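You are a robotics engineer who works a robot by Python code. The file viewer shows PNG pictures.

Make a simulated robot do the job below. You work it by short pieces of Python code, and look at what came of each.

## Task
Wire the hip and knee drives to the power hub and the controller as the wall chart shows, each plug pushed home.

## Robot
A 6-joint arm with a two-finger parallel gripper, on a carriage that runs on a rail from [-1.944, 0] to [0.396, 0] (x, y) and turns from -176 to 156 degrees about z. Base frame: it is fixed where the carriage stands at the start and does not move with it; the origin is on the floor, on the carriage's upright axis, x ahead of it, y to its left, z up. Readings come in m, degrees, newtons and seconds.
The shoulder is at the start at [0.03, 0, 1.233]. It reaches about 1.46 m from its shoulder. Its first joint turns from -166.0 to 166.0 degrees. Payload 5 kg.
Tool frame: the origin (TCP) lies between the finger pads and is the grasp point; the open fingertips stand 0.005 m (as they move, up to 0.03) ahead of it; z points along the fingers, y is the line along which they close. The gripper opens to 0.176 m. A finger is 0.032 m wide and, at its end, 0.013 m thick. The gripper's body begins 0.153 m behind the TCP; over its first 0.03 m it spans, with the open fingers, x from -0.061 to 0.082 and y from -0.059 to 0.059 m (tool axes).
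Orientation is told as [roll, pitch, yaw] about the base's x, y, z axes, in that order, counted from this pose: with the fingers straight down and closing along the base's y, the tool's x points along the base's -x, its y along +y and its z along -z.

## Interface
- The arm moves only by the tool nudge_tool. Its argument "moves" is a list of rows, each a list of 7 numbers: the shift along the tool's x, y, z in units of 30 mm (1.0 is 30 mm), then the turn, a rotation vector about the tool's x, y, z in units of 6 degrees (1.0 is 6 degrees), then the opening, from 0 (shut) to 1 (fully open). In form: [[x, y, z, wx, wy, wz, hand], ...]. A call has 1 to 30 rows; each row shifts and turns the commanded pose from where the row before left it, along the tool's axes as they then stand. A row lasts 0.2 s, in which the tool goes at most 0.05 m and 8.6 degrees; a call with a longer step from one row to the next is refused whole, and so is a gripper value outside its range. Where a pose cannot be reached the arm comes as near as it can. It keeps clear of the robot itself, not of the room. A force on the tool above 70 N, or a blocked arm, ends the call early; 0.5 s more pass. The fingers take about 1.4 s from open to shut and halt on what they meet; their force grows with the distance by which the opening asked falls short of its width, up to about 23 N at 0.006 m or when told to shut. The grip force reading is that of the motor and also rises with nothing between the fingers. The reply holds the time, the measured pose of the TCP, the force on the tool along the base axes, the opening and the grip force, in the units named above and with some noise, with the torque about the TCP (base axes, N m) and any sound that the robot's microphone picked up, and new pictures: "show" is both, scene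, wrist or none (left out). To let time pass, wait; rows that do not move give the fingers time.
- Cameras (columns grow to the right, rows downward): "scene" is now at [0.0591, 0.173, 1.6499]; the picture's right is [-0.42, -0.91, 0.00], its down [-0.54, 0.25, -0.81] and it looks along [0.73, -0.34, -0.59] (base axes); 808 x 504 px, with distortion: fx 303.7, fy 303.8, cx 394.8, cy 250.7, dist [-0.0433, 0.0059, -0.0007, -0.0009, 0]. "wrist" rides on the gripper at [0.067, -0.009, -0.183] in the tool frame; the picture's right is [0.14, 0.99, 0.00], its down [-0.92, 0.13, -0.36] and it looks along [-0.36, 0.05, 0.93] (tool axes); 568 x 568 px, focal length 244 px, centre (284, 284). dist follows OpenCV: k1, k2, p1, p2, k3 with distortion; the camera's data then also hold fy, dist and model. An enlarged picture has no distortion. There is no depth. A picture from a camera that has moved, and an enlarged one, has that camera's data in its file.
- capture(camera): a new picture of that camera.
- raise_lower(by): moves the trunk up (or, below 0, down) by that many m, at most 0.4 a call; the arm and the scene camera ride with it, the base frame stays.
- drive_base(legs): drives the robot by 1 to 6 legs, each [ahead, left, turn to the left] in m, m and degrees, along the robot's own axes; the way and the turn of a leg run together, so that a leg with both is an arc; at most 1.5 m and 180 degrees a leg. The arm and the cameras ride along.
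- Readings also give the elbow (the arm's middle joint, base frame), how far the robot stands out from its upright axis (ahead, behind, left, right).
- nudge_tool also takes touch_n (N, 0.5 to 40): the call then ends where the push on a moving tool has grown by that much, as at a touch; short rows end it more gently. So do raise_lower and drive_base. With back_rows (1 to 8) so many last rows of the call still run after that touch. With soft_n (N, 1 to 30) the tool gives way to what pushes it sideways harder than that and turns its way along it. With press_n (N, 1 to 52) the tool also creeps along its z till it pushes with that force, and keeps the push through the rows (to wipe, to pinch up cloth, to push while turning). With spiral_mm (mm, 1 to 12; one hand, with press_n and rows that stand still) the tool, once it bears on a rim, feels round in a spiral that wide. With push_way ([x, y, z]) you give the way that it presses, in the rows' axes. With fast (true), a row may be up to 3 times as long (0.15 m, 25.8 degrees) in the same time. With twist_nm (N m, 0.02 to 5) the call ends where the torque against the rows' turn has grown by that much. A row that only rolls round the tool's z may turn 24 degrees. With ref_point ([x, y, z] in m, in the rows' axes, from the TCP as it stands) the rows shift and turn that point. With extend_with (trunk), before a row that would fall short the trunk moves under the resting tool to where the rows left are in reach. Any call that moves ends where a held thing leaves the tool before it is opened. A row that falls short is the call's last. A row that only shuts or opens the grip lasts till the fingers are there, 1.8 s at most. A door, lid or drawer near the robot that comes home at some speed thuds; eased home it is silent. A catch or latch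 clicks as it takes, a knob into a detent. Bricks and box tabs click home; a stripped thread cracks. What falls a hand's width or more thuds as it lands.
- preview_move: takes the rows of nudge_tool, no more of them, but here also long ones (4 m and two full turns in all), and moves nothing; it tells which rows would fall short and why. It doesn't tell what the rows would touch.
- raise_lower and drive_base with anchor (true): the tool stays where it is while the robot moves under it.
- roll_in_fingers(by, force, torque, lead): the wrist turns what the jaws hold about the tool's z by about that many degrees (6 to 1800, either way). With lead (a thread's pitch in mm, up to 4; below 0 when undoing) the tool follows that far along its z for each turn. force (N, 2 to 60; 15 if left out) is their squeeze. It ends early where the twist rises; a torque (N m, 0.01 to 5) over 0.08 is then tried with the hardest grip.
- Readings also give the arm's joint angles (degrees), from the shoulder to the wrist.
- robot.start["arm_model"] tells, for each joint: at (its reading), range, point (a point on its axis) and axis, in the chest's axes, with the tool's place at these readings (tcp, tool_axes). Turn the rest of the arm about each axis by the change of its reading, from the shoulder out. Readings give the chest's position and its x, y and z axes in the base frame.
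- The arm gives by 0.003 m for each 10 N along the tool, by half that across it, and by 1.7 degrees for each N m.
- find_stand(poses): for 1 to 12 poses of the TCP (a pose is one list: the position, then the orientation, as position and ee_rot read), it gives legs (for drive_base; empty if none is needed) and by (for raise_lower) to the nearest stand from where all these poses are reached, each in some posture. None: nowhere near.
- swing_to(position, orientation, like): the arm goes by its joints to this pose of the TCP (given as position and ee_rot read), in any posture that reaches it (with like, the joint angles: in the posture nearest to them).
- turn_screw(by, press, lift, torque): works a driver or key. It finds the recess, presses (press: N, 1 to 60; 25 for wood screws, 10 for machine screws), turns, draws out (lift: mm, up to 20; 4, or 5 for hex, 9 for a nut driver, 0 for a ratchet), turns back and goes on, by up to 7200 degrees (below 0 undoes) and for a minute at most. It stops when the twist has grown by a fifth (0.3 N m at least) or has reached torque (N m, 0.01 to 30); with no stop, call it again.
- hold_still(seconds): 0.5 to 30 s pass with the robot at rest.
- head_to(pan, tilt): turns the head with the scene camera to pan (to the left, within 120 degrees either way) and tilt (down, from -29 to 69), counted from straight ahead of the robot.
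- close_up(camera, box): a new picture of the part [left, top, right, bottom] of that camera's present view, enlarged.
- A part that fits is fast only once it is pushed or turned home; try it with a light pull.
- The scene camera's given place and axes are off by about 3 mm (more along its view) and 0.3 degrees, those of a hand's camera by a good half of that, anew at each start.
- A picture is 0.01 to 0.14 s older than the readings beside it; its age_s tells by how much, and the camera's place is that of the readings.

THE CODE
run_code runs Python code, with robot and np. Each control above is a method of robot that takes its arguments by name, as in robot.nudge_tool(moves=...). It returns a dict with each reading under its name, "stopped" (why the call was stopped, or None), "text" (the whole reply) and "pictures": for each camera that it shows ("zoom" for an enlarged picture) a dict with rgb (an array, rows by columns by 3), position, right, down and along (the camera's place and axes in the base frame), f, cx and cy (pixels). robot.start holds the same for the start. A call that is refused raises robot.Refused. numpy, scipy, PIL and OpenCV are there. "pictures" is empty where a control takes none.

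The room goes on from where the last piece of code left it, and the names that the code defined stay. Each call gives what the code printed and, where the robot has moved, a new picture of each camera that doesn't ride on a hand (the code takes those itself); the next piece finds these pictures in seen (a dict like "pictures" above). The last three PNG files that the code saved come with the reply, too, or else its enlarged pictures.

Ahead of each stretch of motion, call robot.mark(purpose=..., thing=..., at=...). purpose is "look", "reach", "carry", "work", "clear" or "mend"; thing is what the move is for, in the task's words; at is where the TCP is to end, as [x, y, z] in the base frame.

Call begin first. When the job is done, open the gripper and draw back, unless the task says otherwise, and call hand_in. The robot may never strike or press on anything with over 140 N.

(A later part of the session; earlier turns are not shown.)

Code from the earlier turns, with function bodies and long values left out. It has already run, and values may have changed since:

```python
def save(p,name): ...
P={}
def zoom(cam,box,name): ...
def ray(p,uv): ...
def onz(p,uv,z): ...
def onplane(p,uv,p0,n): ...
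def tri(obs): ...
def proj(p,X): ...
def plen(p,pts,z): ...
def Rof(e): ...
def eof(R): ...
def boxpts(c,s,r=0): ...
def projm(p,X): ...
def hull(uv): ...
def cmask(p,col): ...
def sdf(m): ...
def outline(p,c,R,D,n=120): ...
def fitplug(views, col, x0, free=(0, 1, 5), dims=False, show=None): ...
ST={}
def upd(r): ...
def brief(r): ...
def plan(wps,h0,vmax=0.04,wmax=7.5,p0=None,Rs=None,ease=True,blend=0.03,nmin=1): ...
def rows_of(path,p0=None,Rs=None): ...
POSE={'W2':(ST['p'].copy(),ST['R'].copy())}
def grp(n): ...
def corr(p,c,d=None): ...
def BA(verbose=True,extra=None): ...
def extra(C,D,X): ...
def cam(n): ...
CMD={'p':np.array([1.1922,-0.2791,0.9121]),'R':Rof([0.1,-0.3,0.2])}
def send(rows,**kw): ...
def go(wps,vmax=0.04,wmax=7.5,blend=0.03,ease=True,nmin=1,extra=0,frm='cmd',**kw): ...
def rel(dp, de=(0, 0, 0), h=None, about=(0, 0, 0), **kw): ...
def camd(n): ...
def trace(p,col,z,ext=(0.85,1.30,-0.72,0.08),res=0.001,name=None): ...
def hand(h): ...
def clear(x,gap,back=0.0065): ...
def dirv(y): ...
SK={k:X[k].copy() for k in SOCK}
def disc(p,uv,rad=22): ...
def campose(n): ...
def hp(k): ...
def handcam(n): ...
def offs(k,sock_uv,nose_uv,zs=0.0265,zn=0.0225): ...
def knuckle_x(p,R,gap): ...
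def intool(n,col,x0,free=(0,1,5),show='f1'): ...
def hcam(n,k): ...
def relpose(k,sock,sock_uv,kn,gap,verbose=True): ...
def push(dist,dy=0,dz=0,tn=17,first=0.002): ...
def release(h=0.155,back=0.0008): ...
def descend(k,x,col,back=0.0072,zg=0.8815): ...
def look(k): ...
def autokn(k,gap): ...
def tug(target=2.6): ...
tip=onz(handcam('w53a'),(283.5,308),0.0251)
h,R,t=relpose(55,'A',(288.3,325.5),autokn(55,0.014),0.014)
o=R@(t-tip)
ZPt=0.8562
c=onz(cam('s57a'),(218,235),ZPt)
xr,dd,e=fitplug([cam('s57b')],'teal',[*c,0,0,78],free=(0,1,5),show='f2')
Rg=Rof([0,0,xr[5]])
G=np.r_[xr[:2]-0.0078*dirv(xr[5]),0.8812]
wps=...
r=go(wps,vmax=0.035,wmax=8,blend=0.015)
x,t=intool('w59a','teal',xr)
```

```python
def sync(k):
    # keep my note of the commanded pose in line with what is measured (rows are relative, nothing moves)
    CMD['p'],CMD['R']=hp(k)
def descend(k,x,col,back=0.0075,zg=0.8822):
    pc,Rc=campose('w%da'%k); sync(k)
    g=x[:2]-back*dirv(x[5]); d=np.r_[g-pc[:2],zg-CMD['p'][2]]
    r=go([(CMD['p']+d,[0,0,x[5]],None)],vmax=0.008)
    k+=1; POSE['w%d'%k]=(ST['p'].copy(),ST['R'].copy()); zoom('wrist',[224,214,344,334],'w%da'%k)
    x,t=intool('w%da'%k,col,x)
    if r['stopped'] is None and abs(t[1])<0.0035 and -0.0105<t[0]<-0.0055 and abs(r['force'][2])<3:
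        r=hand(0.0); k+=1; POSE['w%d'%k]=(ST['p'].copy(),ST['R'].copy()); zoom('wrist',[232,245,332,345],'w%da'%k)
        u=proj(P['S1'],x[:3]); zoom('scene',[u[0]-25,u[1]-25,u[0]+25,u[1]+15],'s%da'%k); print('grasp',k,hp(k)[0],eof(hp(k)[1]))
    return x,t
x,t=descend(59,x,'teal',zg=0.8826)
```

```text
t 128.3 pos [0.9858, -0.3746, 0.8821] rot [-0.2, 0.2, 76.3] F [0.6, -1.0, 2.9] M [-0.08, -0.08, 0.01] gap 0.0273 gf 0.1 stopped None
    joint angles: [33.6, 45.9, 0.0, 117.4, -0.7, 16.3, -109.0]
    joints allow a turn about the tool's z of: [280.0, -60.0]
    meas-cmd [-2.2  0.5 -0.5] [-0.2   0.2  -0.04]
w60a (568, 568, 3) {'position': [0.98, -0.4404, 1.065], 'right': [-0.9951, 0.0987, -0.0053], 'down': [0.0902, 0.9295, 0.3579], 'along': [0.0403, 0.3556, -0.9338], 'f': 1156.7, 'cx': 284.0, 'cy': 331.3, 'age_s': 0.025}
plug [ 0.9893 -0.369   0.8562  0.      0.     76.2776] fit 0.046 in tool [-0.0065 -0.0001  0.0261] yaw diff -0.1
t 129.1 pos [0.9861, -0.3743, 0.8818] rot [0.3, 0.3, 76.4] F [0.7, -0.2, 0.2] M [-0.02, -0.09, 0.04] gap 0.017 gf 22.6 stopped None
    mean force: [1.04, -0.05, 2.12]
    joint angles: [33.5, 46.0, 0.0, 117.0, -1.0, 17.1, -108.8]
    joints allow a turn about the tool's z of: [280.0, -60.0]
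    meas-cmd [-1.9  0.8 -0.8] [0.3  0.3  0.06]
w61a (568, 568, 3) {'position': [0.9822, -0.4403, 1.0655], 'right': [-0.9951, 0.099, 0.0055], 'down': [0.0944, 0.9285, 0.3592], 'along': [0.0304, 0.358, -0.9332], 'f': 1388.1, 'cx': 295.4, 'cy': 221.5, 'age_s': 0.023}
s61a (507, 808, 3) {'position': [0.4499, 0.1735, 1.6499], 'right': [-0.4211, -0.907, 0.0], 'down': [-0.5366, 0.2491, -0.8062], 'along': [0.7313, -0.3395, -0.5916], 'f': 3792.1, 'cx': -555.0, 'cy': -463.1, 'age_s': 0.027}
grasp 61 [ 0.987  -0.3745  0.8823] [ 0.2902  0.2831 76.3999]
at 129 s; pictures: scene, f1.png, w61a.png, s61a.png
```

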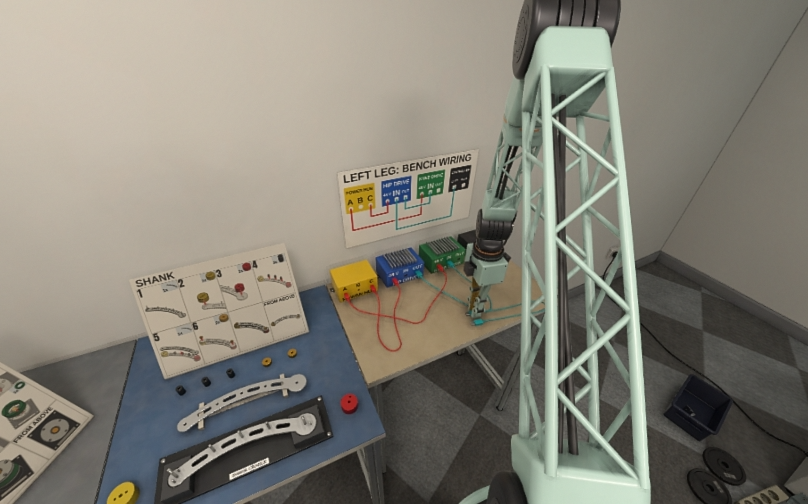

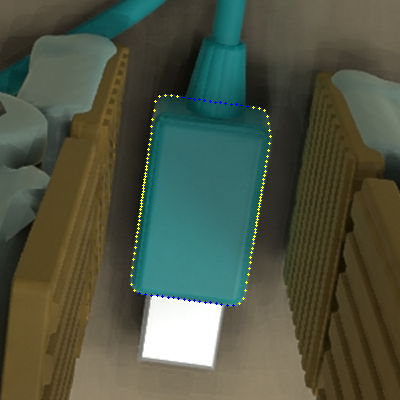

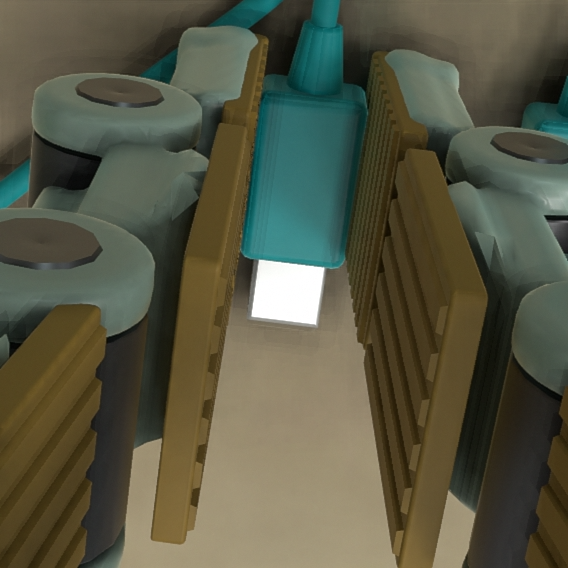

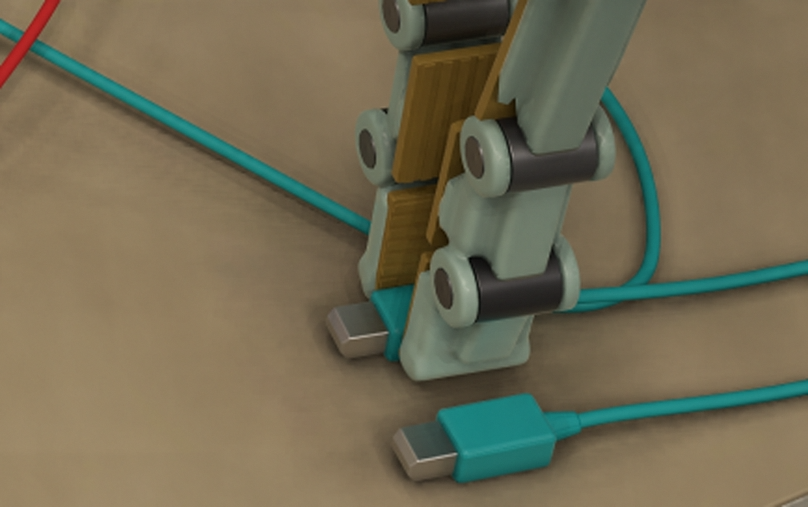

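```python
y=SK['L'][1]; ZI=0.9112; print(SK['L'])
robot.mark(purpose='carry',thing='second teal signal lead, plug for controller LEFT',at=[1.198,y,ZI])
r=go([([0.988,-0.375,0.915],[0,0,76],None),([1.015,-0.388,0.96],[0,0,68],None),([1.09,-0.46,0.99],[0,0,42],None),([1.16,-0.56,0.955],[0,0.2,6],None),([1.182,y,ZI+0.001],[0,0.3,-0.4],None),([1.197,y,ZI],[0,0.3,-0.4],None)],vmax=0.022,wmax=7.5,blend=0.012)
look(62)
r2=robot.capture(camera='wrist'); P['W62']=r2['pictures']['wrist']; save(P['W62'],'W62.png')
```

```text
[ 1.2365 -0.5747  0.8854]
t 133.8 pos [1.1961, -0.5737, 0.91] rot [0.0, 0.2, -0.4] F [0.3, -0.1, -0.5] M [0.0, 0.0, 0.03] gap 0.017 gf 22.8 stopped None
    joint angles: [36.8, 59.7, 0.0, 71.8, -0.2, 48.6, -36.1]
    joints allow a turn about the tool's z of: [200.0, -130.0]
    meas-cmd [-0.9  1.  -1.2] [ 0.  -0.1  0. ]
w62a (568, 568, 3) {'position': [1.1302, -0.5827, 1.0939], 'right': [-0.1316, 0.9913, 0.0001], 'down': [0.9252, 0.1227, 0.3592], 'along': [0.356, 0.0474, -0.9332], 'f': 1388.1, 'cx': 295.4, 'cy': 221.5, 'age_s': 0.03}
s62a (507, 808, 3) {'position': [0.4501, 0.1733, 1.6499], 'right': [-0.4212, -0.907, 0.0], 'down': [-0.5367, 0.2492, -0.8061], 'along': [0.7312, -0.3395, -0.5917], 'f': 3817.4, 'cx': -718.5, 'cy': 184.5, 'age_s': 0.034}
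hand [ 1.1958 -0.5739  0.9106] [-0.01  0.21 -0.38]
at 134 s; pictures: scene, w62a.png, s62a.png, W62.png
```

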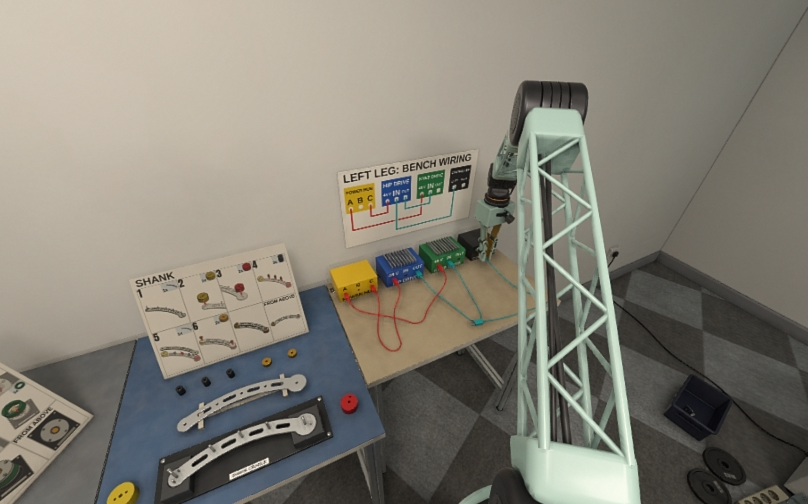

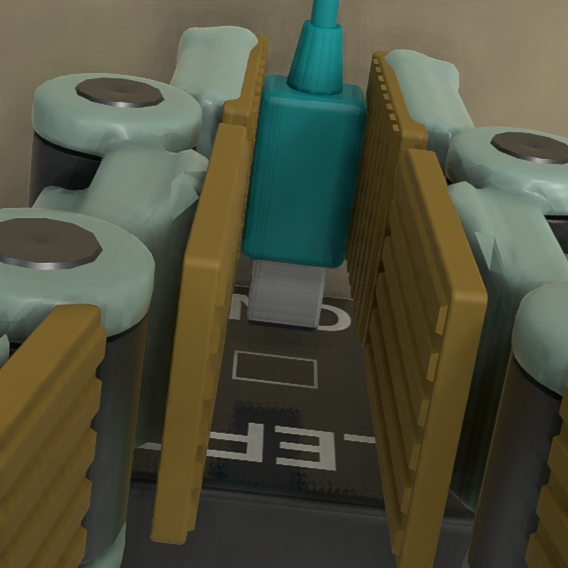

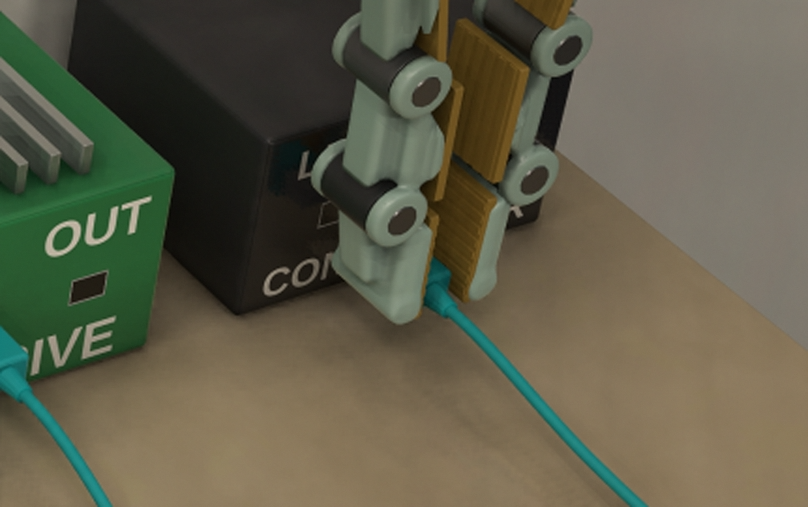

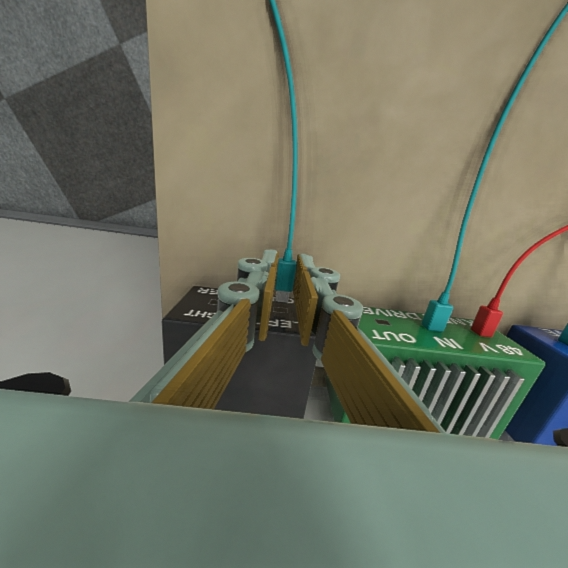

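```python
SK['L'][2]=0.8856
h,R,t=relpose(62,'L',(275.3,369),autokn(62,0.017),0.017)
n=onz(handcam('w62a'),(283.5,323),0.0222); tip=np.array([n[0]-0.001,n[1],0.0248]); o=R@(t-tip); print(tip,o*1e3)
assert np.abs(o[1:]).max()<0.003
r=rel([o[0]-0.003,o[1],o[2]],(0,0,0),about=tip,vmax=0.003)
look(63)
```

```text
62 hand [ 1.1961 -0.575   0.9098] d [ 0.3 -1.1 -0.9] socket in tool [-0.0405  0.0006  0.024 ] res [-0.1 -0.   0.  -0. ] rot [-0.01  0.21 -0.38]
[-0.0321  0.0008  0.0248] [ 8.4081 -0.184   0.7549]
t 134.8 pos [1.2027, -0.5736, 0.9111] rot [0.0, 0.3, -0.4] F [-1.1, 0.1, 0.0] M [0.0, 0.04, -0.01] gap 0.017 gf 22.7 stopped None
    joint angles: [36.5, 60.1, 0.0, 70.9, -0.2, 49.2, -35.7]
    joints allow a turn about the tool's z of: [200.0, -130.0]
    meas-cmd [ 0.3  1.3 -0.9] [-0.  0.  0.]
w63a (568, 568, 3) {'position': [1.1363, -0.5828, 1.0925], 'right': [-0.1322, 0.9912, -0.0002], 'down': [0.9253, 0.1234, 0.3584], 'along': [0.3553, 0.0472, -0.9335], 'f': 1388.1, 'cx': 295.4, 'cy': 221.5, 'age_s': 0.044}
s63a (507, 808, 3) {'position': [0.4501, 0.1734, 1.6499], 'right': [-0.4212, -0.907, 0.0], 'down': [-0.5367, 0.2492, -0.8062], 'along': [0.7312, -0.3396, -0.5917], 'f': 3825.9, 'cx': -708.6, 'cy': 198.5, 'age_s': 0.048}
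hand [ 1.2021 -0.5739  0.9105] [-0.03  0.28 -0.36]
at 135 s; pictures: scene, w63a.png, s63a.png
```

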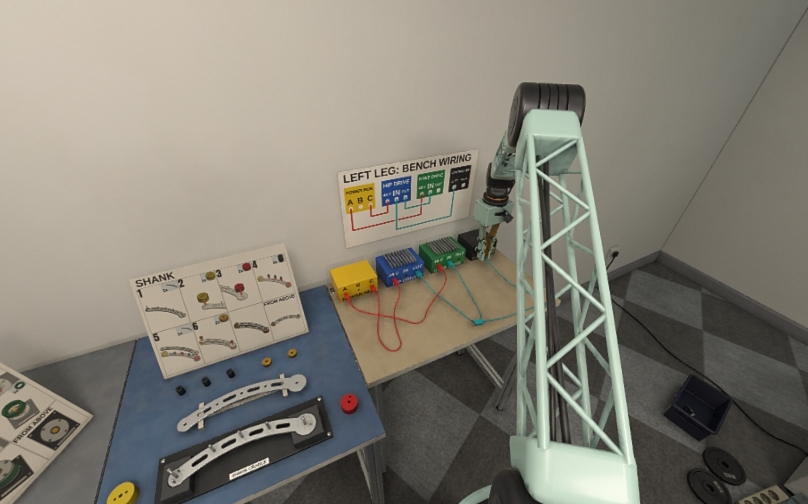

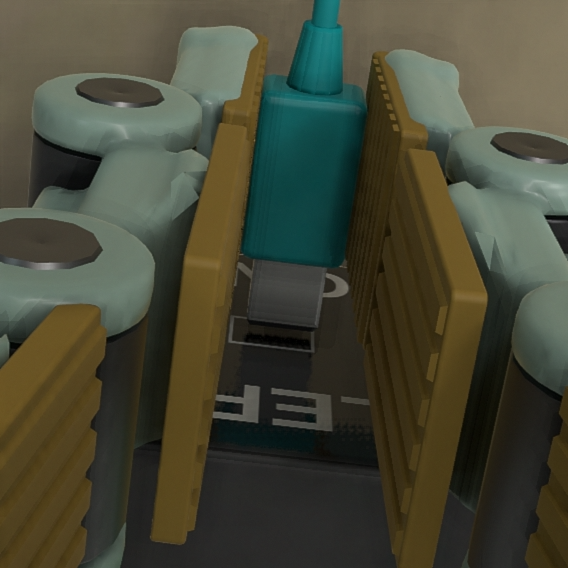

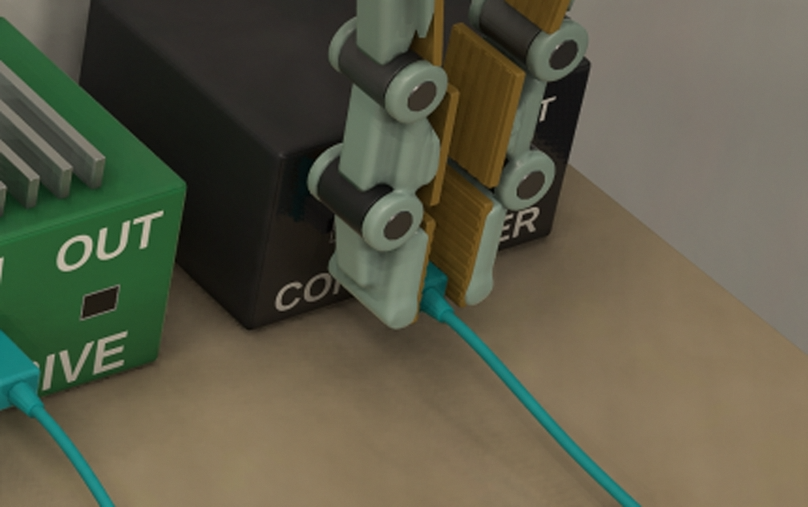

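```python
h,R,t=relpose(63,'L',(272,333.7),autokn(63,0.017),0.017); o=R@(t-tip); print(o*1e3)
r=rel([0.0,o[1],o[2]*0.7],(0,0,0),about=tip,vmax=0.002)
look(64)
```

```text
63 hand [ 1.2025 -0.5737  0.9097] d [ 0.5  0.2 -0.8] socket in tool [-0.0341 -0.0008  0.0239] res [ 0.   0.1 -0.  -0.1] rot [-0.03  0.28 -0.36]
[ 2.0155 -1.5241  0.8683]
t 135.4 pos [1.2027, -0.5758, 0.9123] rot [0.1, 0.2, -0.3] F [0.5, -0.5, 0.2] M [0.06, 0.02, 0.01] gap 0.017 gf 22.6 stopped None
    joint angles: [36.6, 60.1, 0.0, 70.6, -0.2, 49.4, -35.9]
    joints allow a turn about the tool's z of: [200.0, -130.0]
    meas-cmd [ 0.3  0.6 -0.3] [ 0.1 -0.1  0.1]
w64a (568, 568, 3) {'position': [1.1364, -0.584, 1.0944], 'right': [-0.1322, 0.9912, 0.0007], 'down': [0.9244, 0.123, 0.3611], 'along': [0.3578, 0.0484, -0.9326], 'f': 1388.1, 'cx': 295.4, 'cy': 221.5, 'age_s': 0.026}
s64a (507, 808, 3) {'position': [0.4498, 0.1734, 1.6499], 'right': [-0.4212, -0.907, 0.0], 'down': [-0.5365, 0.2492, -0.8063], 'along': [0.7313, -0.3396, -0.5915], 'f': 3817.4, 'cx': -712.3, 'cy': 203.7, 'age_s': 0.03}
hand [ 1.2024 -0.5755  0.9121] [ 0.06  0.16 -0.31]
at 135 s; pictures: scene, w64a.png, s64a.png
```

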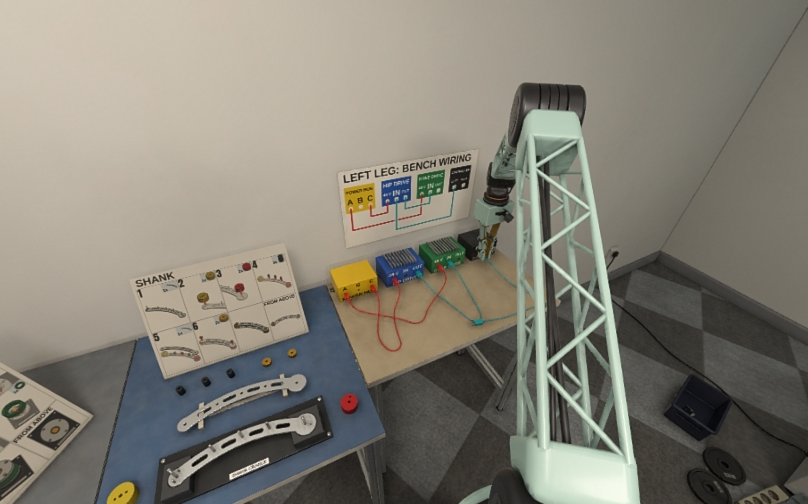

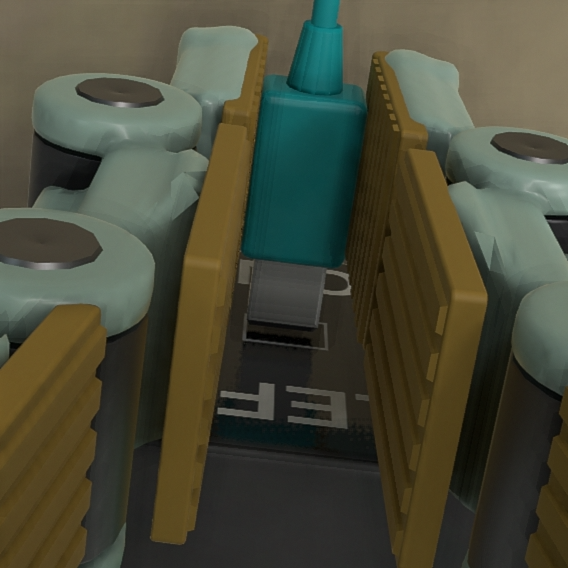

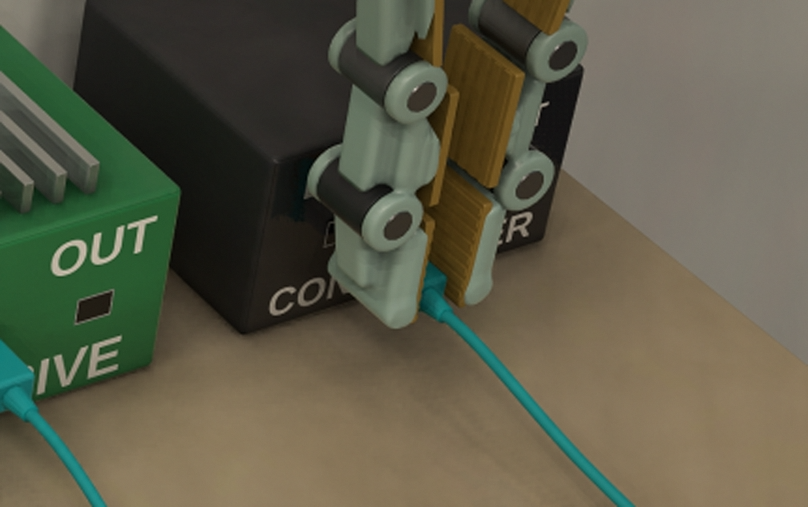

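```python
h,R,t=relpose(64,'L',(286,332),autokn(64,0.017),0.017); o=R@(t-tip); print(o*1e3)
assert np.abs(o[1:]).max()<0.0013
robot.mark(purpose='work',thing='teal plug into controller LEFT',at=[1.218,-0.575,0.9115])
r=push(0.028,o[1]*0.5,o[2]*0.5,tn=19,first=0.0015)
zoom('wrist',[232,245,332,345],'w65a')
```

```text
64 hand [ 1.2026 -0.576   0.9108] d [ 0.2 -0.5 -1.3] socket in tool [-0.034   0.0015  0.0251] res [-0.2 -0.3  0.4  0.2] rot [ 0.06  0.16 -0.31]
[ 1.8733  0.7349 -0.3395]
t 138.6 pos [1.218, -0.5757, 0.9118] rot [0.0, 0.9, -0.3] F [-4.5, -1.9, 0.7] M [-0.05, 0.08, -0.05] gap 0.017 gf 22.6 stopped stopped in row 14: the force on the tool changed by as much as was asked; the commanded pose now lies on the row's line, as far along as the tool got
    joint angles: [35.9, 61.4, 0.0, 67.5, -0.6, 51.9, -35.0]
    joints allow a turn about the tool's z of: [200.0, -130.0]
    heard: snap
    stopped in row 14: the force on the tool changed by as much as was asked; the commanded pose now lies on the row's line, as far along as the tool got
    meas-cmd [0. 0. 0.] [0. 0. 0.]
w65a (568, 568, 3) {'position': [1.1539, -0.5838, 1.0946], 'right': [-0.1315, 0.9913, 0.0018], 'down': [0.9291, 0.1227, 0.3488], 'along': [0.3456, 0.0476, -0.9372], 'f': 1388.1, 'cx': 295.4, 'cy': 221.5, 'age_s': 0.022}
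at 139 s; pictures: scene, w65a.png
```

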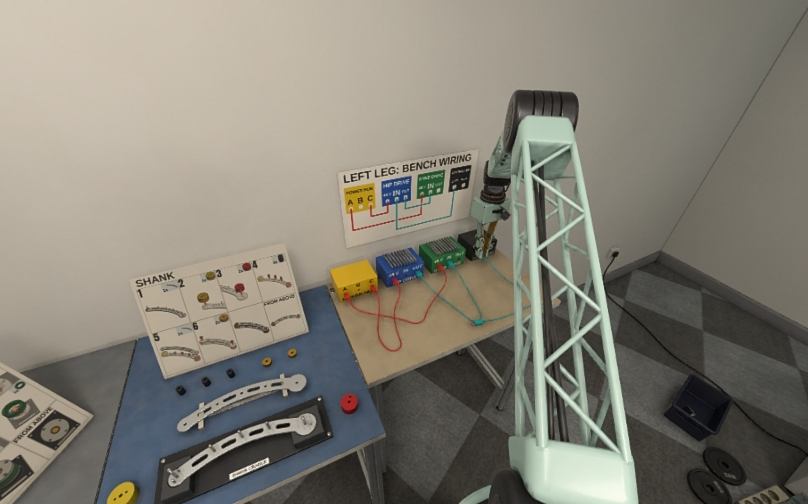

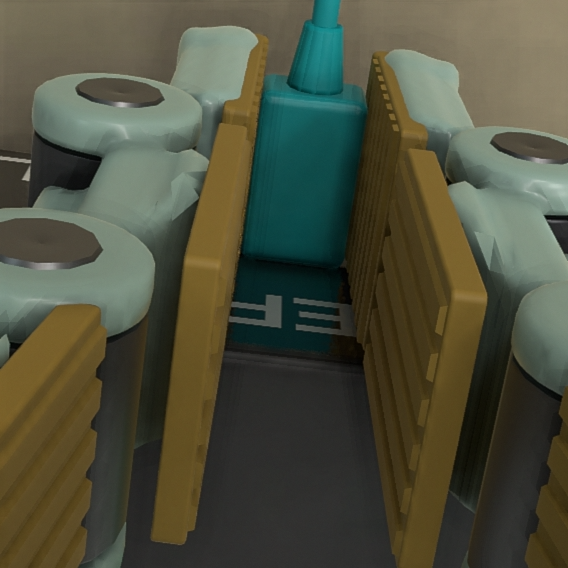

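```python
r=tug(3.0); POSE['w66']=(ST['p'].copy(),ST['R'].copy()); zoom('wrist',[232,245,332,345],'w66a')
zoom('scene',[455,300,505,338],'s66a')
zoom('scene',[420,270,530,345],'s66b')
```

```text
t 139.9 pos [1.2177, -0.5755, 0.9116] rot [-0.2, 0.3, -0.3] F [3.4, -1.6, -0.7] M [-0.01, -0.07, -0.03] gap 0.017 gf 22.5 stopped None
    mean force: [2.61, -0.68, -0.26]
    joint angles: [36.0, 61.0, 0.0, 68.4, -0.4, 50.6, -35.1]
    joints allow a turn about the tool's z of: [200.0, -130.0]
    meas-cmd [ 2.   0.2 -0.2] [-0.2 -0.6 -0. ]
    moved back mm 0.3
w66a (568, 568, 3) {'position': [1.1522, -0.5837, 1.0942], 'right': [-0.1318, 0.9912, -0.0029], 'down': [0.9254, 0.124, 0.3582], 'along': [0.3555, 0.0446, -0.9336], 'f': 1388.1, 'cx': 295.4, 'cy': 221.5, 'age_s': 0.033}
s66a (507, 808, 3) {'position': [0.4501, 0.1733, 1.6499], 'right': [-0.421, -0.907, 0.0], 'down': [-0.5367, 0.2491, -0.8062], 'along': [0.7312, -0.3394, -0.5917], 'f': 3967.3, 'cx': -718.7, 'cy': -645.9, 'age_s': 0.037}
s66b (507, 808, 3) {'position': [0.4501, 0.1733, 1.6499], 'right': [-0.421, -0.907, 0.0], 'down': [-0.5367, 0.2491, -0.8062], 'along': [0.7312, -0.3394, -0.5917], 'f': 2016.2, 'cx': -135.4, 'cy': -128.5, 'age_s': 0.037}
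at 140 s; pictures: scene, w66a.png, s66a.png, s66b.png
```

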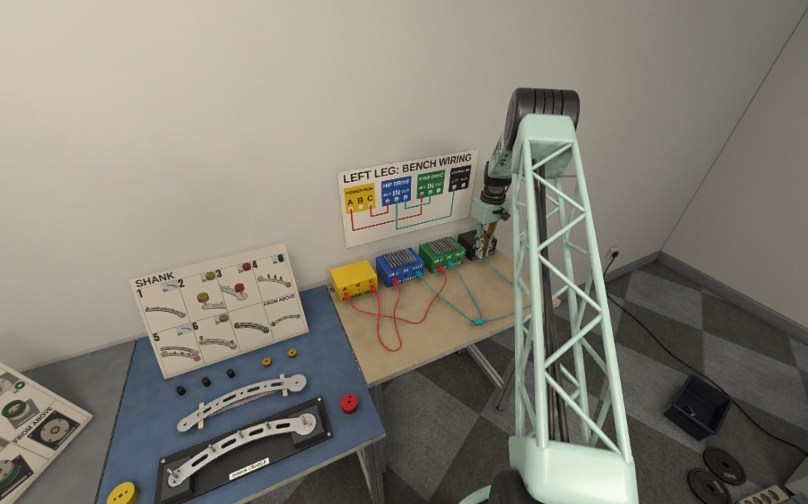

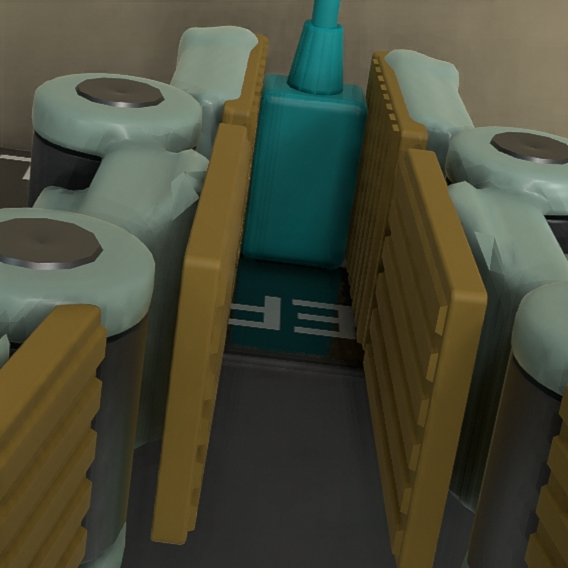

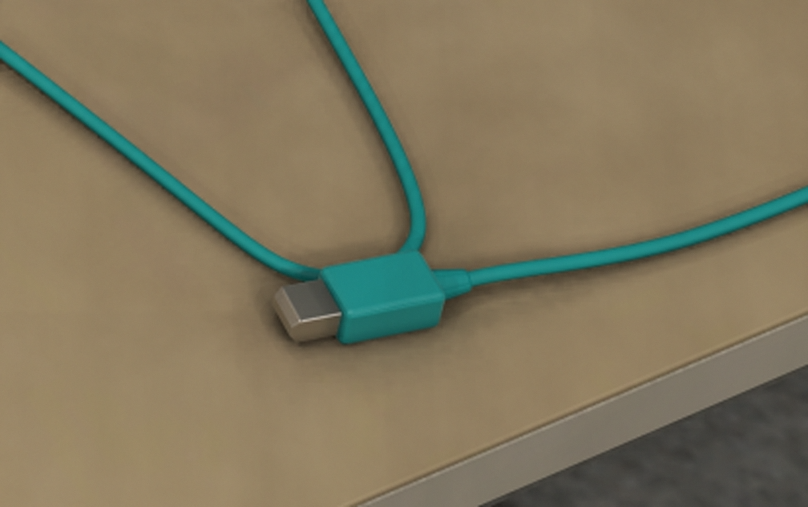

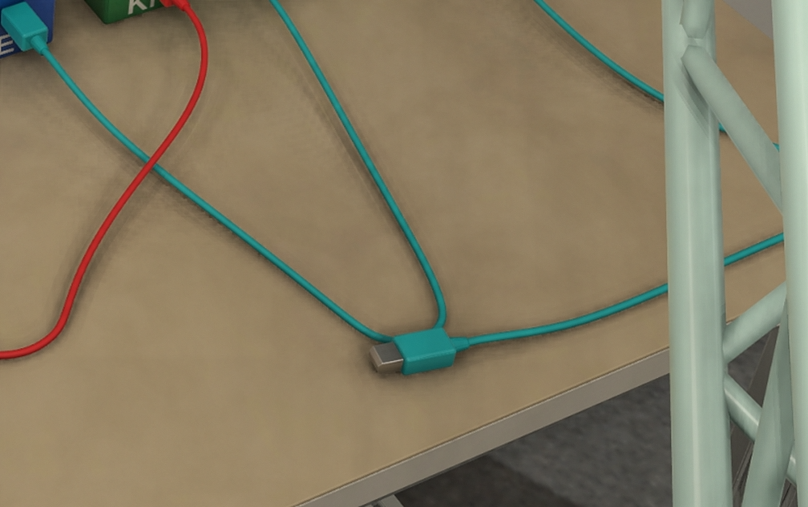

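```python
c=onz(cam('s66a'),(382,297),ZPt); xr,dd,e=fitplug([cam('s66a')],'teal',[*c,0,0,78],free=(0,1,5),show='f2'); print(c,xr,e)
assert np.linalg.norm(xr[:2]-c[:2])<0.004 and abs(xr[5]-78)<10
robot.mark(purpose='clear',thing='teal plug in controller LEFT',at=[1.207,-0.575,0.939])
r=release(h=0.165,back=0.0008); CMD['R']=ST['R'].copy(); CMD['p']=ST['p'].copy()
zoom('wrist',[232,245,332,345],'w67a')
Rg=Rof([0,0,xr[5]]); G=np.r_[xr[:2]-0.0080*dirv(xr[5]),0.8835]
robot.mark(purpose='reach',thing='second teal signal lead, second plug',at=G.tolist())
wps=[([1.208,-0.575,0.939],[0,0,0],0.165),([1.16,-0.54,0.962],[0,0,10],0.16),(G+[0.015,-0.015,0.065],[0,0,xr[5]-4],0.16),(G+[0,0,0.024],Rg,0.16)]
r=go(wps,vmax=0.035,wmax=8,blend=0.015)
POSE['w68']=(ST['p'].copy(),ST['R'].copy())
zoom('wrist',[194,170,374,350],'w68a')
x,t=intool('w68a','teal',xr)
```

```text
[ 0.9468 -0.36    0.8562] [ 0.9472 -0.3594  0.8562  0.      0.     78.8481] 0.152
t 140.8 pos [1.2175, -0.5756, 0.9115] rot [-0.2, 0.3, -0.3] F [0.1, 1.1, -0.2] M [-0.01, 0.02, -0.02] gap 0.029 gf 0.0 stopped None
    joint angles: [36.0, 61.0, 0.0, 68.4, -0.4, 50.6, -35.1]
    joints allow a turn about the tool's z of: [200.0, -130.0]
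    meas-cmd [ 1.   0.1 -0.3] [-0.2 -0.6 -0. ]
w67a (568, 568, 3) {'position': [1.152, -0.5839, 1.0941], 'right': [-0.1317, 0.9912, -0.0028], 'down': [0.9254, 0.1238, 0.3583], 'along': [0.3555, 0.0447, -0.9336], 'f': 1388.1, 'cx': 295.4, 'cy': 221.5, 'age_s': 0.031}
t 144.2 pos [0.9447, -0.3664, 0.9085] rot [0.2, -0.1, 78.9] F [0.5, 0.3, 0.0] M [0.0, -0.01, 0.01] gap 0.0278 gf 0.1 stopped None
    joint angles: [35.2, 42.3, 0.0, 122.2, 0.2, 15.7, -114.1]
    joints allow a turn about the tool's z of: [280.0, -60.0]
    meas-cmd [-1.   0.9  1. ] [ 0.2  -0.1   0.05]
w68a (568, 568, 3) {'position': [0.9412, -0.4332, 1.0908], 'right': [-0.9985, 0.0545, 0.0035], 'down': [0.052, 0.9296, 0.365], 'along': [0.0166, 0.3647, -0.931], 'f': 771.2, 'cx': 284.0, 'cy': 359.7, 'age_s': 0.023}
plug [ 0.9461 -0.3588  0.8562  0.      0.     78.7926] fit 0.122 in tool [-0.0075 -0.0006  0.0524] yaw diff -0.2
at 144 s; pictures: scene, w67a.png, w68a.png, f1.png
```

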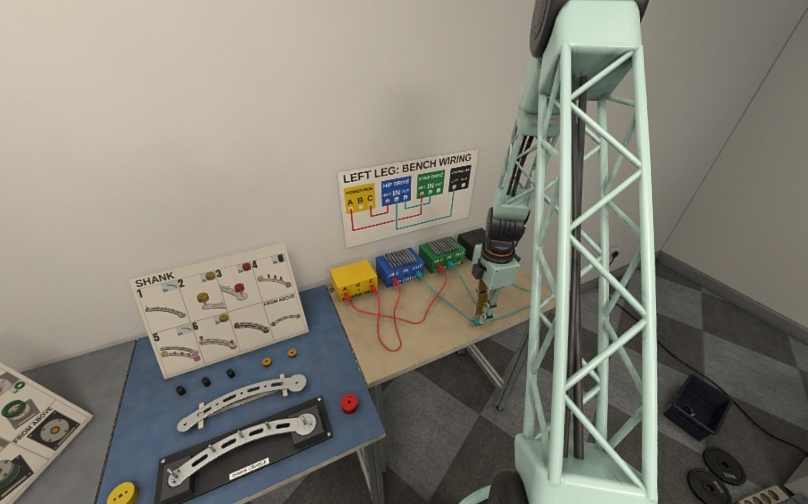

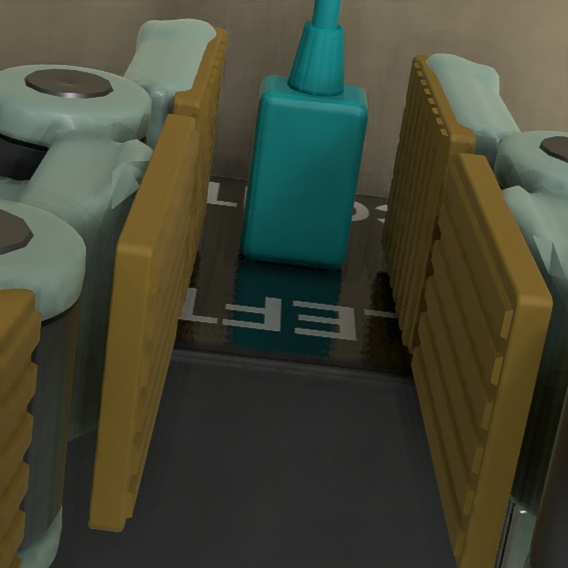

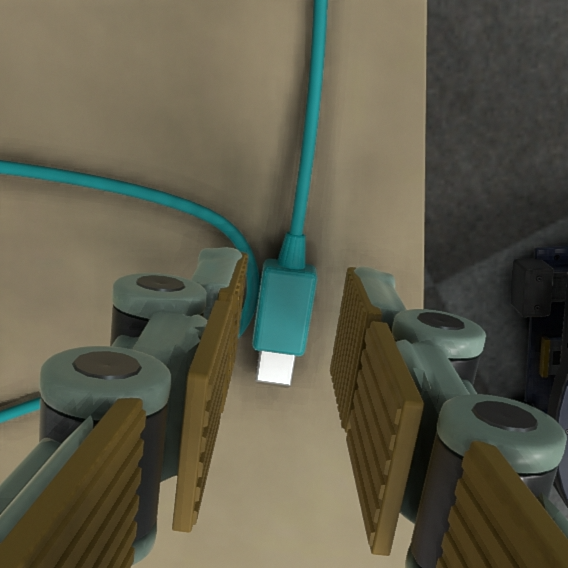

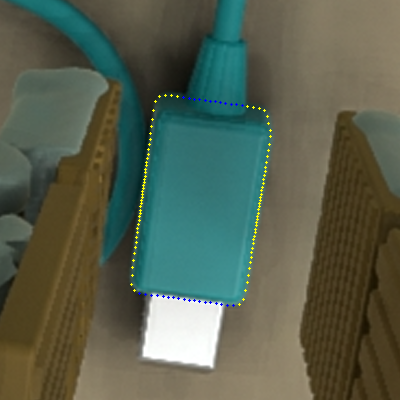

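```python
x,t=descend(68,x,'teal',back=0.008,zg=0.8838)
```

```text
t 145.9 pos [0.944, -0.3662, 0.8837] rot [-0.1, -0.1, 78.8] F [-0.2, 0.5, -0.5] M [0.0, -0.02, -0.01] gap 0.0278 gf 0.1 stopped None
    joint angles: [35.3, 44.6, 0.0, 122.2, 0.5, 13.2, -114.4]
    joints allow a turn about the tool's z of: [290.0, -60.0]
    meas-cmd [-0.7  0.6 -0.1] [-0.1  -0.1   0.01]
w69a (568, 568, 3) {'position': [0.9421, -0.4335, 1.067], 'right': [-0.9984, 0.0565, -0.0012], 'down': [0.0522, 0.9299, 0.3642], 'along': [0.0217, 0.3636, -0.9313], 'f': 1156.7, 'cx': 284.0, 'cy': 331.3, 'age_s': 0.037}
plug [ 0.9472 -0.3591  0.8562  0.      0.     78.7983] fit 0.054 in tool [-0.0077  0.0005  0.0286] yaw diff -0.0
t 146.6 pos [0.944, -0.3662, 0.8836] rot [-0.1, -0.1, 78.8] F [0.4, 0.7, -0.9] M [0.02, -0.02, 0.02] gap 0.0171 gf 22.8 stopped None
    mean force: [0.28, -0.01, 0.16]
    joint angles: [35.3, 44.6, 0.0, 122.2, 0.6, 13.2, -114.5]
    joints allow a turn about the tool's z of: [290.0, -60.0]
    meas-cmd [-0.7  0.6 -0.2] [-0.1  -0.1   0.01]
w70a (568, 568, 3) {'position': [0.942, -0.4336, 1.0669], 'right': [-0.9984, 0.0565, -0.0014], 'down': [0.0522, 0.9298, 0.3642], 'along': [0.0219, 0.3636, -0.9313], 'f': 1388.1, 'cx': 295.4, 'cy': 221.5, 'age_s': 0.052}
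s70a (507, 808, 3) {'position': [0.45, 0.1734, 1.6499], 'right': [-0.4212, -0.907, 0.0], 'down': [-0.5366, 0.2492, -0.8062], 'along': [0.7312, -0.3396, -0.5916], 'f': 3783.7, 'cx': -617.1, 'cy': -580.4, 'age_s': 0.022}
grasp 70 [ 0.9451 -0.3665  0.8841] [-0.0851 -0.0967 78.8195]
at 147 s; pictures: scene, f1.png, w70a.png, s70a.png
```

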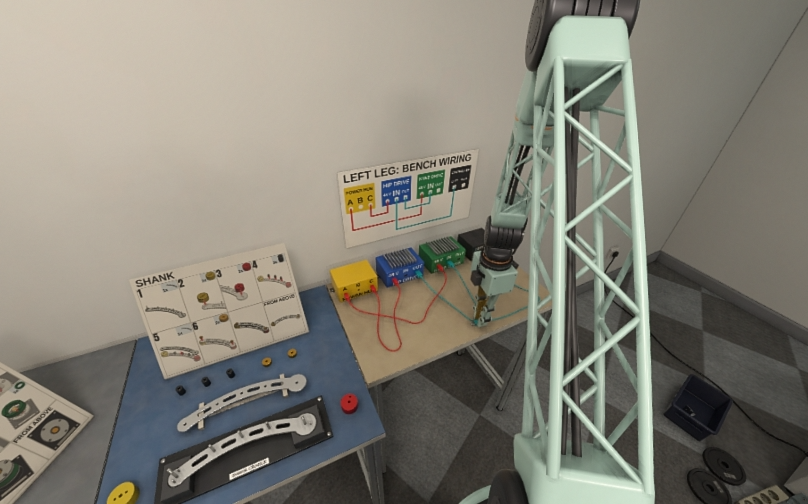

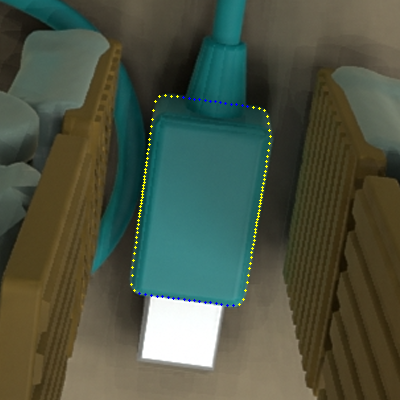

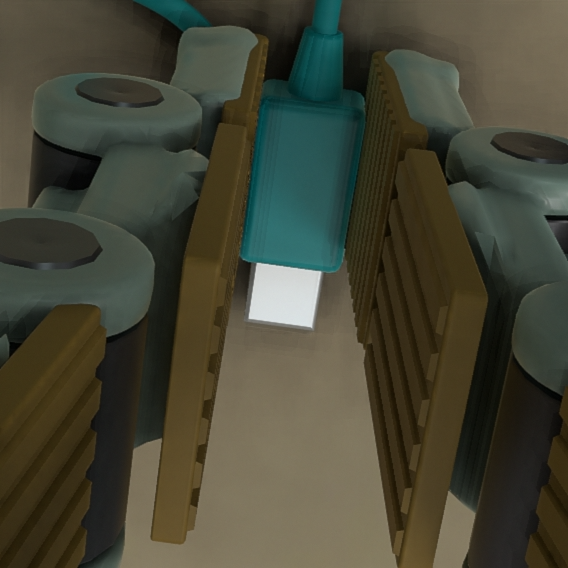

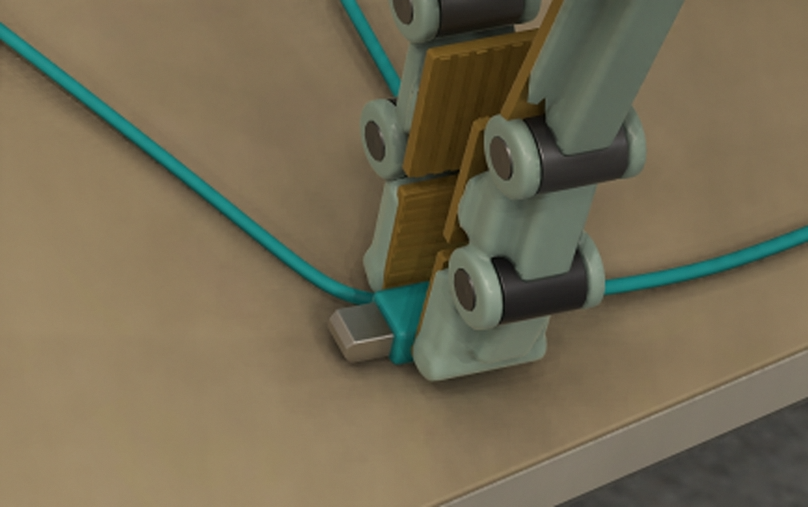

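```python
y=SK['hIN'][1]-0.0005; ZI=0.9128; print(SK['hIN'])
robot.mark(purpose='carry',thing='second teal signal lead, plug for hip drive IN',at=[1.198,y,ZI])
r=go([([0.946,-0.366,0.92],[0,0,79],None),([0.985,-0.348,0.985],[0,0,72],None),([1.085,-0.28,1.012],[0,0,40],None),([1.162,-0.236,0.965],[0,0,4],None),([1.182,y,ZI+0.001],[0,0,-0.3],None),([1.198,y,ZI],[0,0,-0.3],None)],vmax=0.022,wmax=7.5,blend=0.012)
look(71)
r2=robot.capture(camera='wrist'); P['W71']=r2['pictures']['wrist']; save(P['W71'],'W71.png')
```

```text
[ 1.2366 -0.2299  0.8859]
t 151.3 pos [1.2002, -0.2306, 0.9125] rot [0.1, -0.1, -0.3] F [0.6, 0.2, -0.9] M [-0.02, 0.01, 0.03] gap 0.0171 gf 22.8 stopped None
    joint angles: [16.8, 49.6, 0.0, 98.4, 0.2, 32.0, -16.3]
    joints allow a turn about the tool's z of: [190.0, -150.0]
    meas-cmd [ 2.2 -0.2 -0.3] [ 0.1 -0.1 -0. ]
w71a (568, 568, 3) {'position': [1.1321, -0.2393, 1.0949], 'right': [-0.1303, 0.9915, 0.0], 'down': [0.9229, 0.1212, 0.3653], 'along': [0.3622, 0.0477, -0.9309], 'f': 1388.1, 'cx': 295.4, 'cy': 221.5, 'age_s': 0.025}
s71a (507, 808, 3) {'position': [0.4498, 0.1734, 1.65], 'right': [-0.4212, -0.907, 0.0], 'down': [-0.5365, 0.2491, -0.8063], 'along': [0.7313, -0.3396, -0.5915], 'f': 3834.5, 'cx': 231.5, 'cy': -96.2, 'age_s': 0.029}
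hand [ 1.1994 -0.2306  0.9126] [ 0.06 -0.12 -0.37]
at 151 s; pictures: scene, w71a.png, s71a.png, W71.png
```

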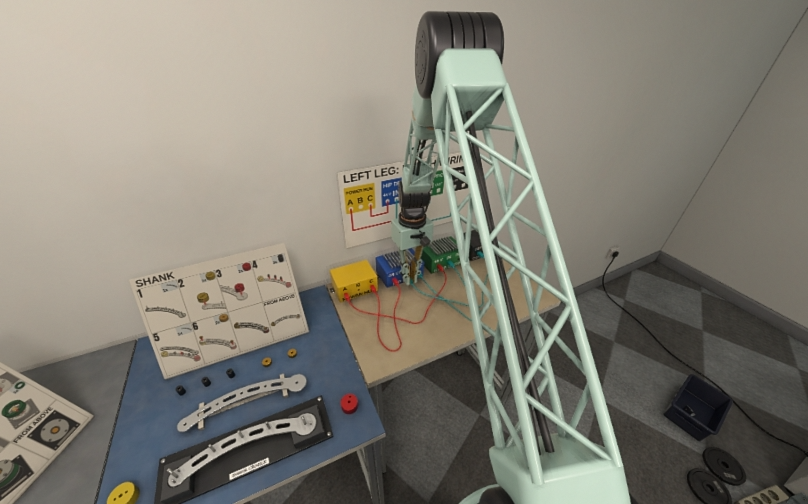

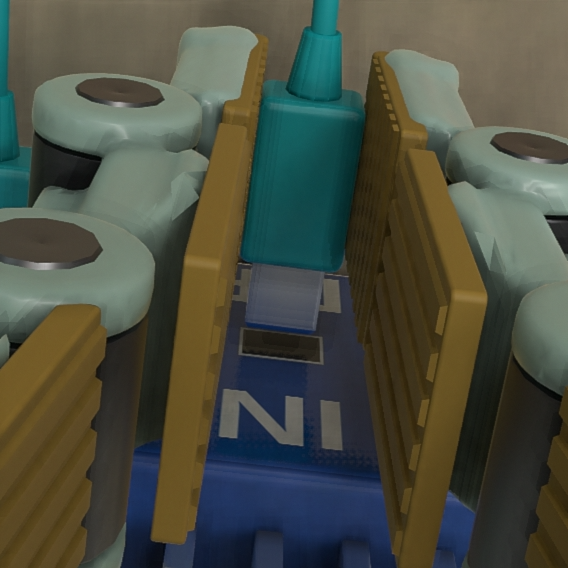

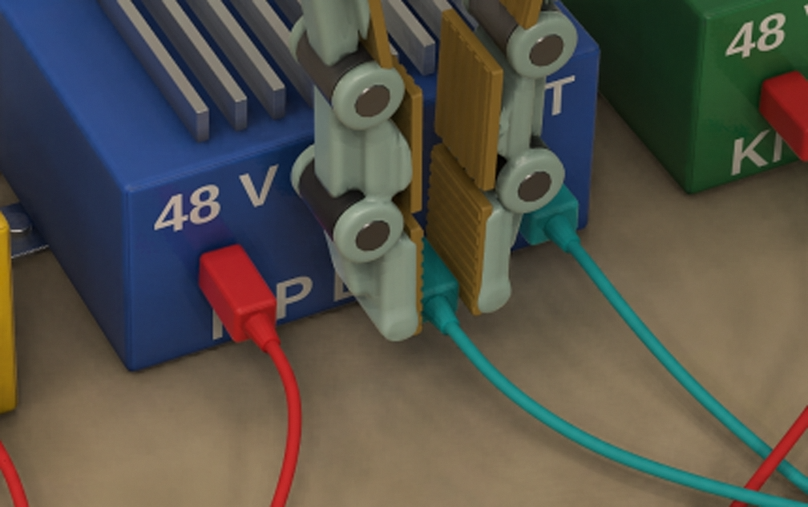

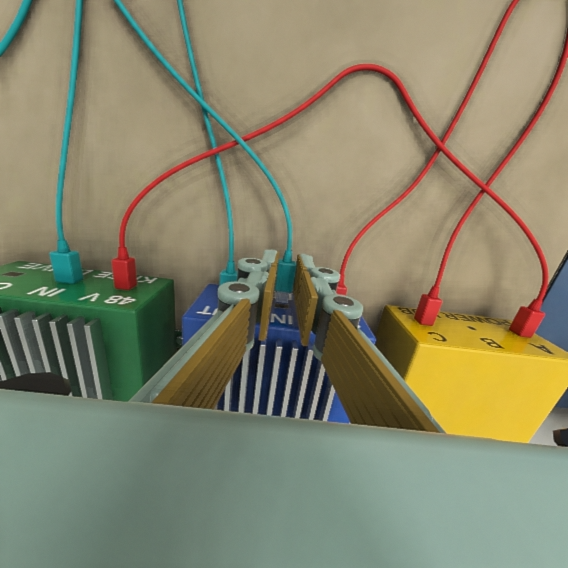

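```python
h,R,t=relpose(71,'hIN',(281.3,346),autokn(71,0.0171),0.0171)
n=onz(handcam('w71a'),(281,326),0.0240); tip=np.array([n[0]-0.001,n[1],0.0266]); o=R@(t-tip); print(tip,o*1e3)
assert np.abs(o[1:]).max()<0.0012
robot.mark(purpose='work',thing='teal plug into hip drive IN',at=[1.216,-0.230,0.9127])
r=push(0.030,o[1]*0.6,o[2]*0.6,tn=19,first=0.002)
zoom('wrist',[232,245,332,345],'w72a')
if 'snap' in r['text']:
    r=tug(3.0); POSE['w73']=(ST['p'].copy(),ST['R'].copy()); zoom('wrist',[232,245,332,345],'w73a')
```

```text
71 hand [ 1.1996 -0.2307  0.9118] d [ 0.1 -0.1 -0.8] socket in tool [-0.037   0.0011  0.026 ] res [-0.4 -0.6  0.8  0.4] rot [ 0.06 -0.12 -0.37]
[-0.0335  0.0005  0.0266] [3.4458 0.5017 0.5817]
t 154.8 pos [1.2148, -0.2303, 0.9139] rot [0.5, 0.6, -0.3] F [-2.5, 1.0, 0.0] M [-0.01, 0.06, -0.01] gap 0.0171 gf 22.4 stopped stopped in row 15: the force on the tool changed by as much as was asked; the commanded pose now lies on the row's line, as far along as the tool got
    joint angles: [16.5, 50.6, 0.0, 95.4, 0.5, 34.7, -16.4]
    joints allow a turn about the tool's z of: [180.0, -150.0]
    heard: snap
    stopped in row 15: the force on the tool changed by as much as was asked; the commanded pose now lies on the row's line, as far along as the tool got
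    meas-cmd [0. 0. 0.] [0. 0. 0.]
w72a (568, 568, 3) {'position': [1.1524, -0.2402, 1.096], 'right': [-0.1312, 0.9913, 0.0102], 'down': [0.9271, 0.1191, 0.3553], 'along': [0.351, 0.056, -0.9347], 'f': 1388.1, 'cx': 295.4, 'cy': 221.5, 'age_s': 0.037}
t 155.8 pos [1.2145, -0.2302, 0.9137] rot [0.1, 0.1, -0.3] F [-1.5, 2.4, -4.8] M [0.03, 0.03, 0.03] gap 0.0171 gf 22.1 stopped None
    mean force: [-0.59, 0.91, -2.82]
    joint angles: [16.4, 50.4, 0.0, 96.0, 0.1, 33.7, -16.1]
    joints allow a turn about the tool's z of: [180.0, -150.0]
    meas-cmd [ 1.4  0.1 -0.2] [-0.4 -0.5  0. ]
    moved back mm 0.3
w73a (568, 568, 3) {'position': [1.1486, -0.2391, 1.0963], 'right': [-0.1327, 0.9912, 0.0012], 'down': [0.9238, 0.1232, 0.3625], 'along': [0.3591, 0.0492, -0.932], 'f': 1388.1, 'cx': 295.4, 'cy': 221.5, 'age_s': 0.031}
at 156 s; pictures: scene, w72a.png, w73a.png
```

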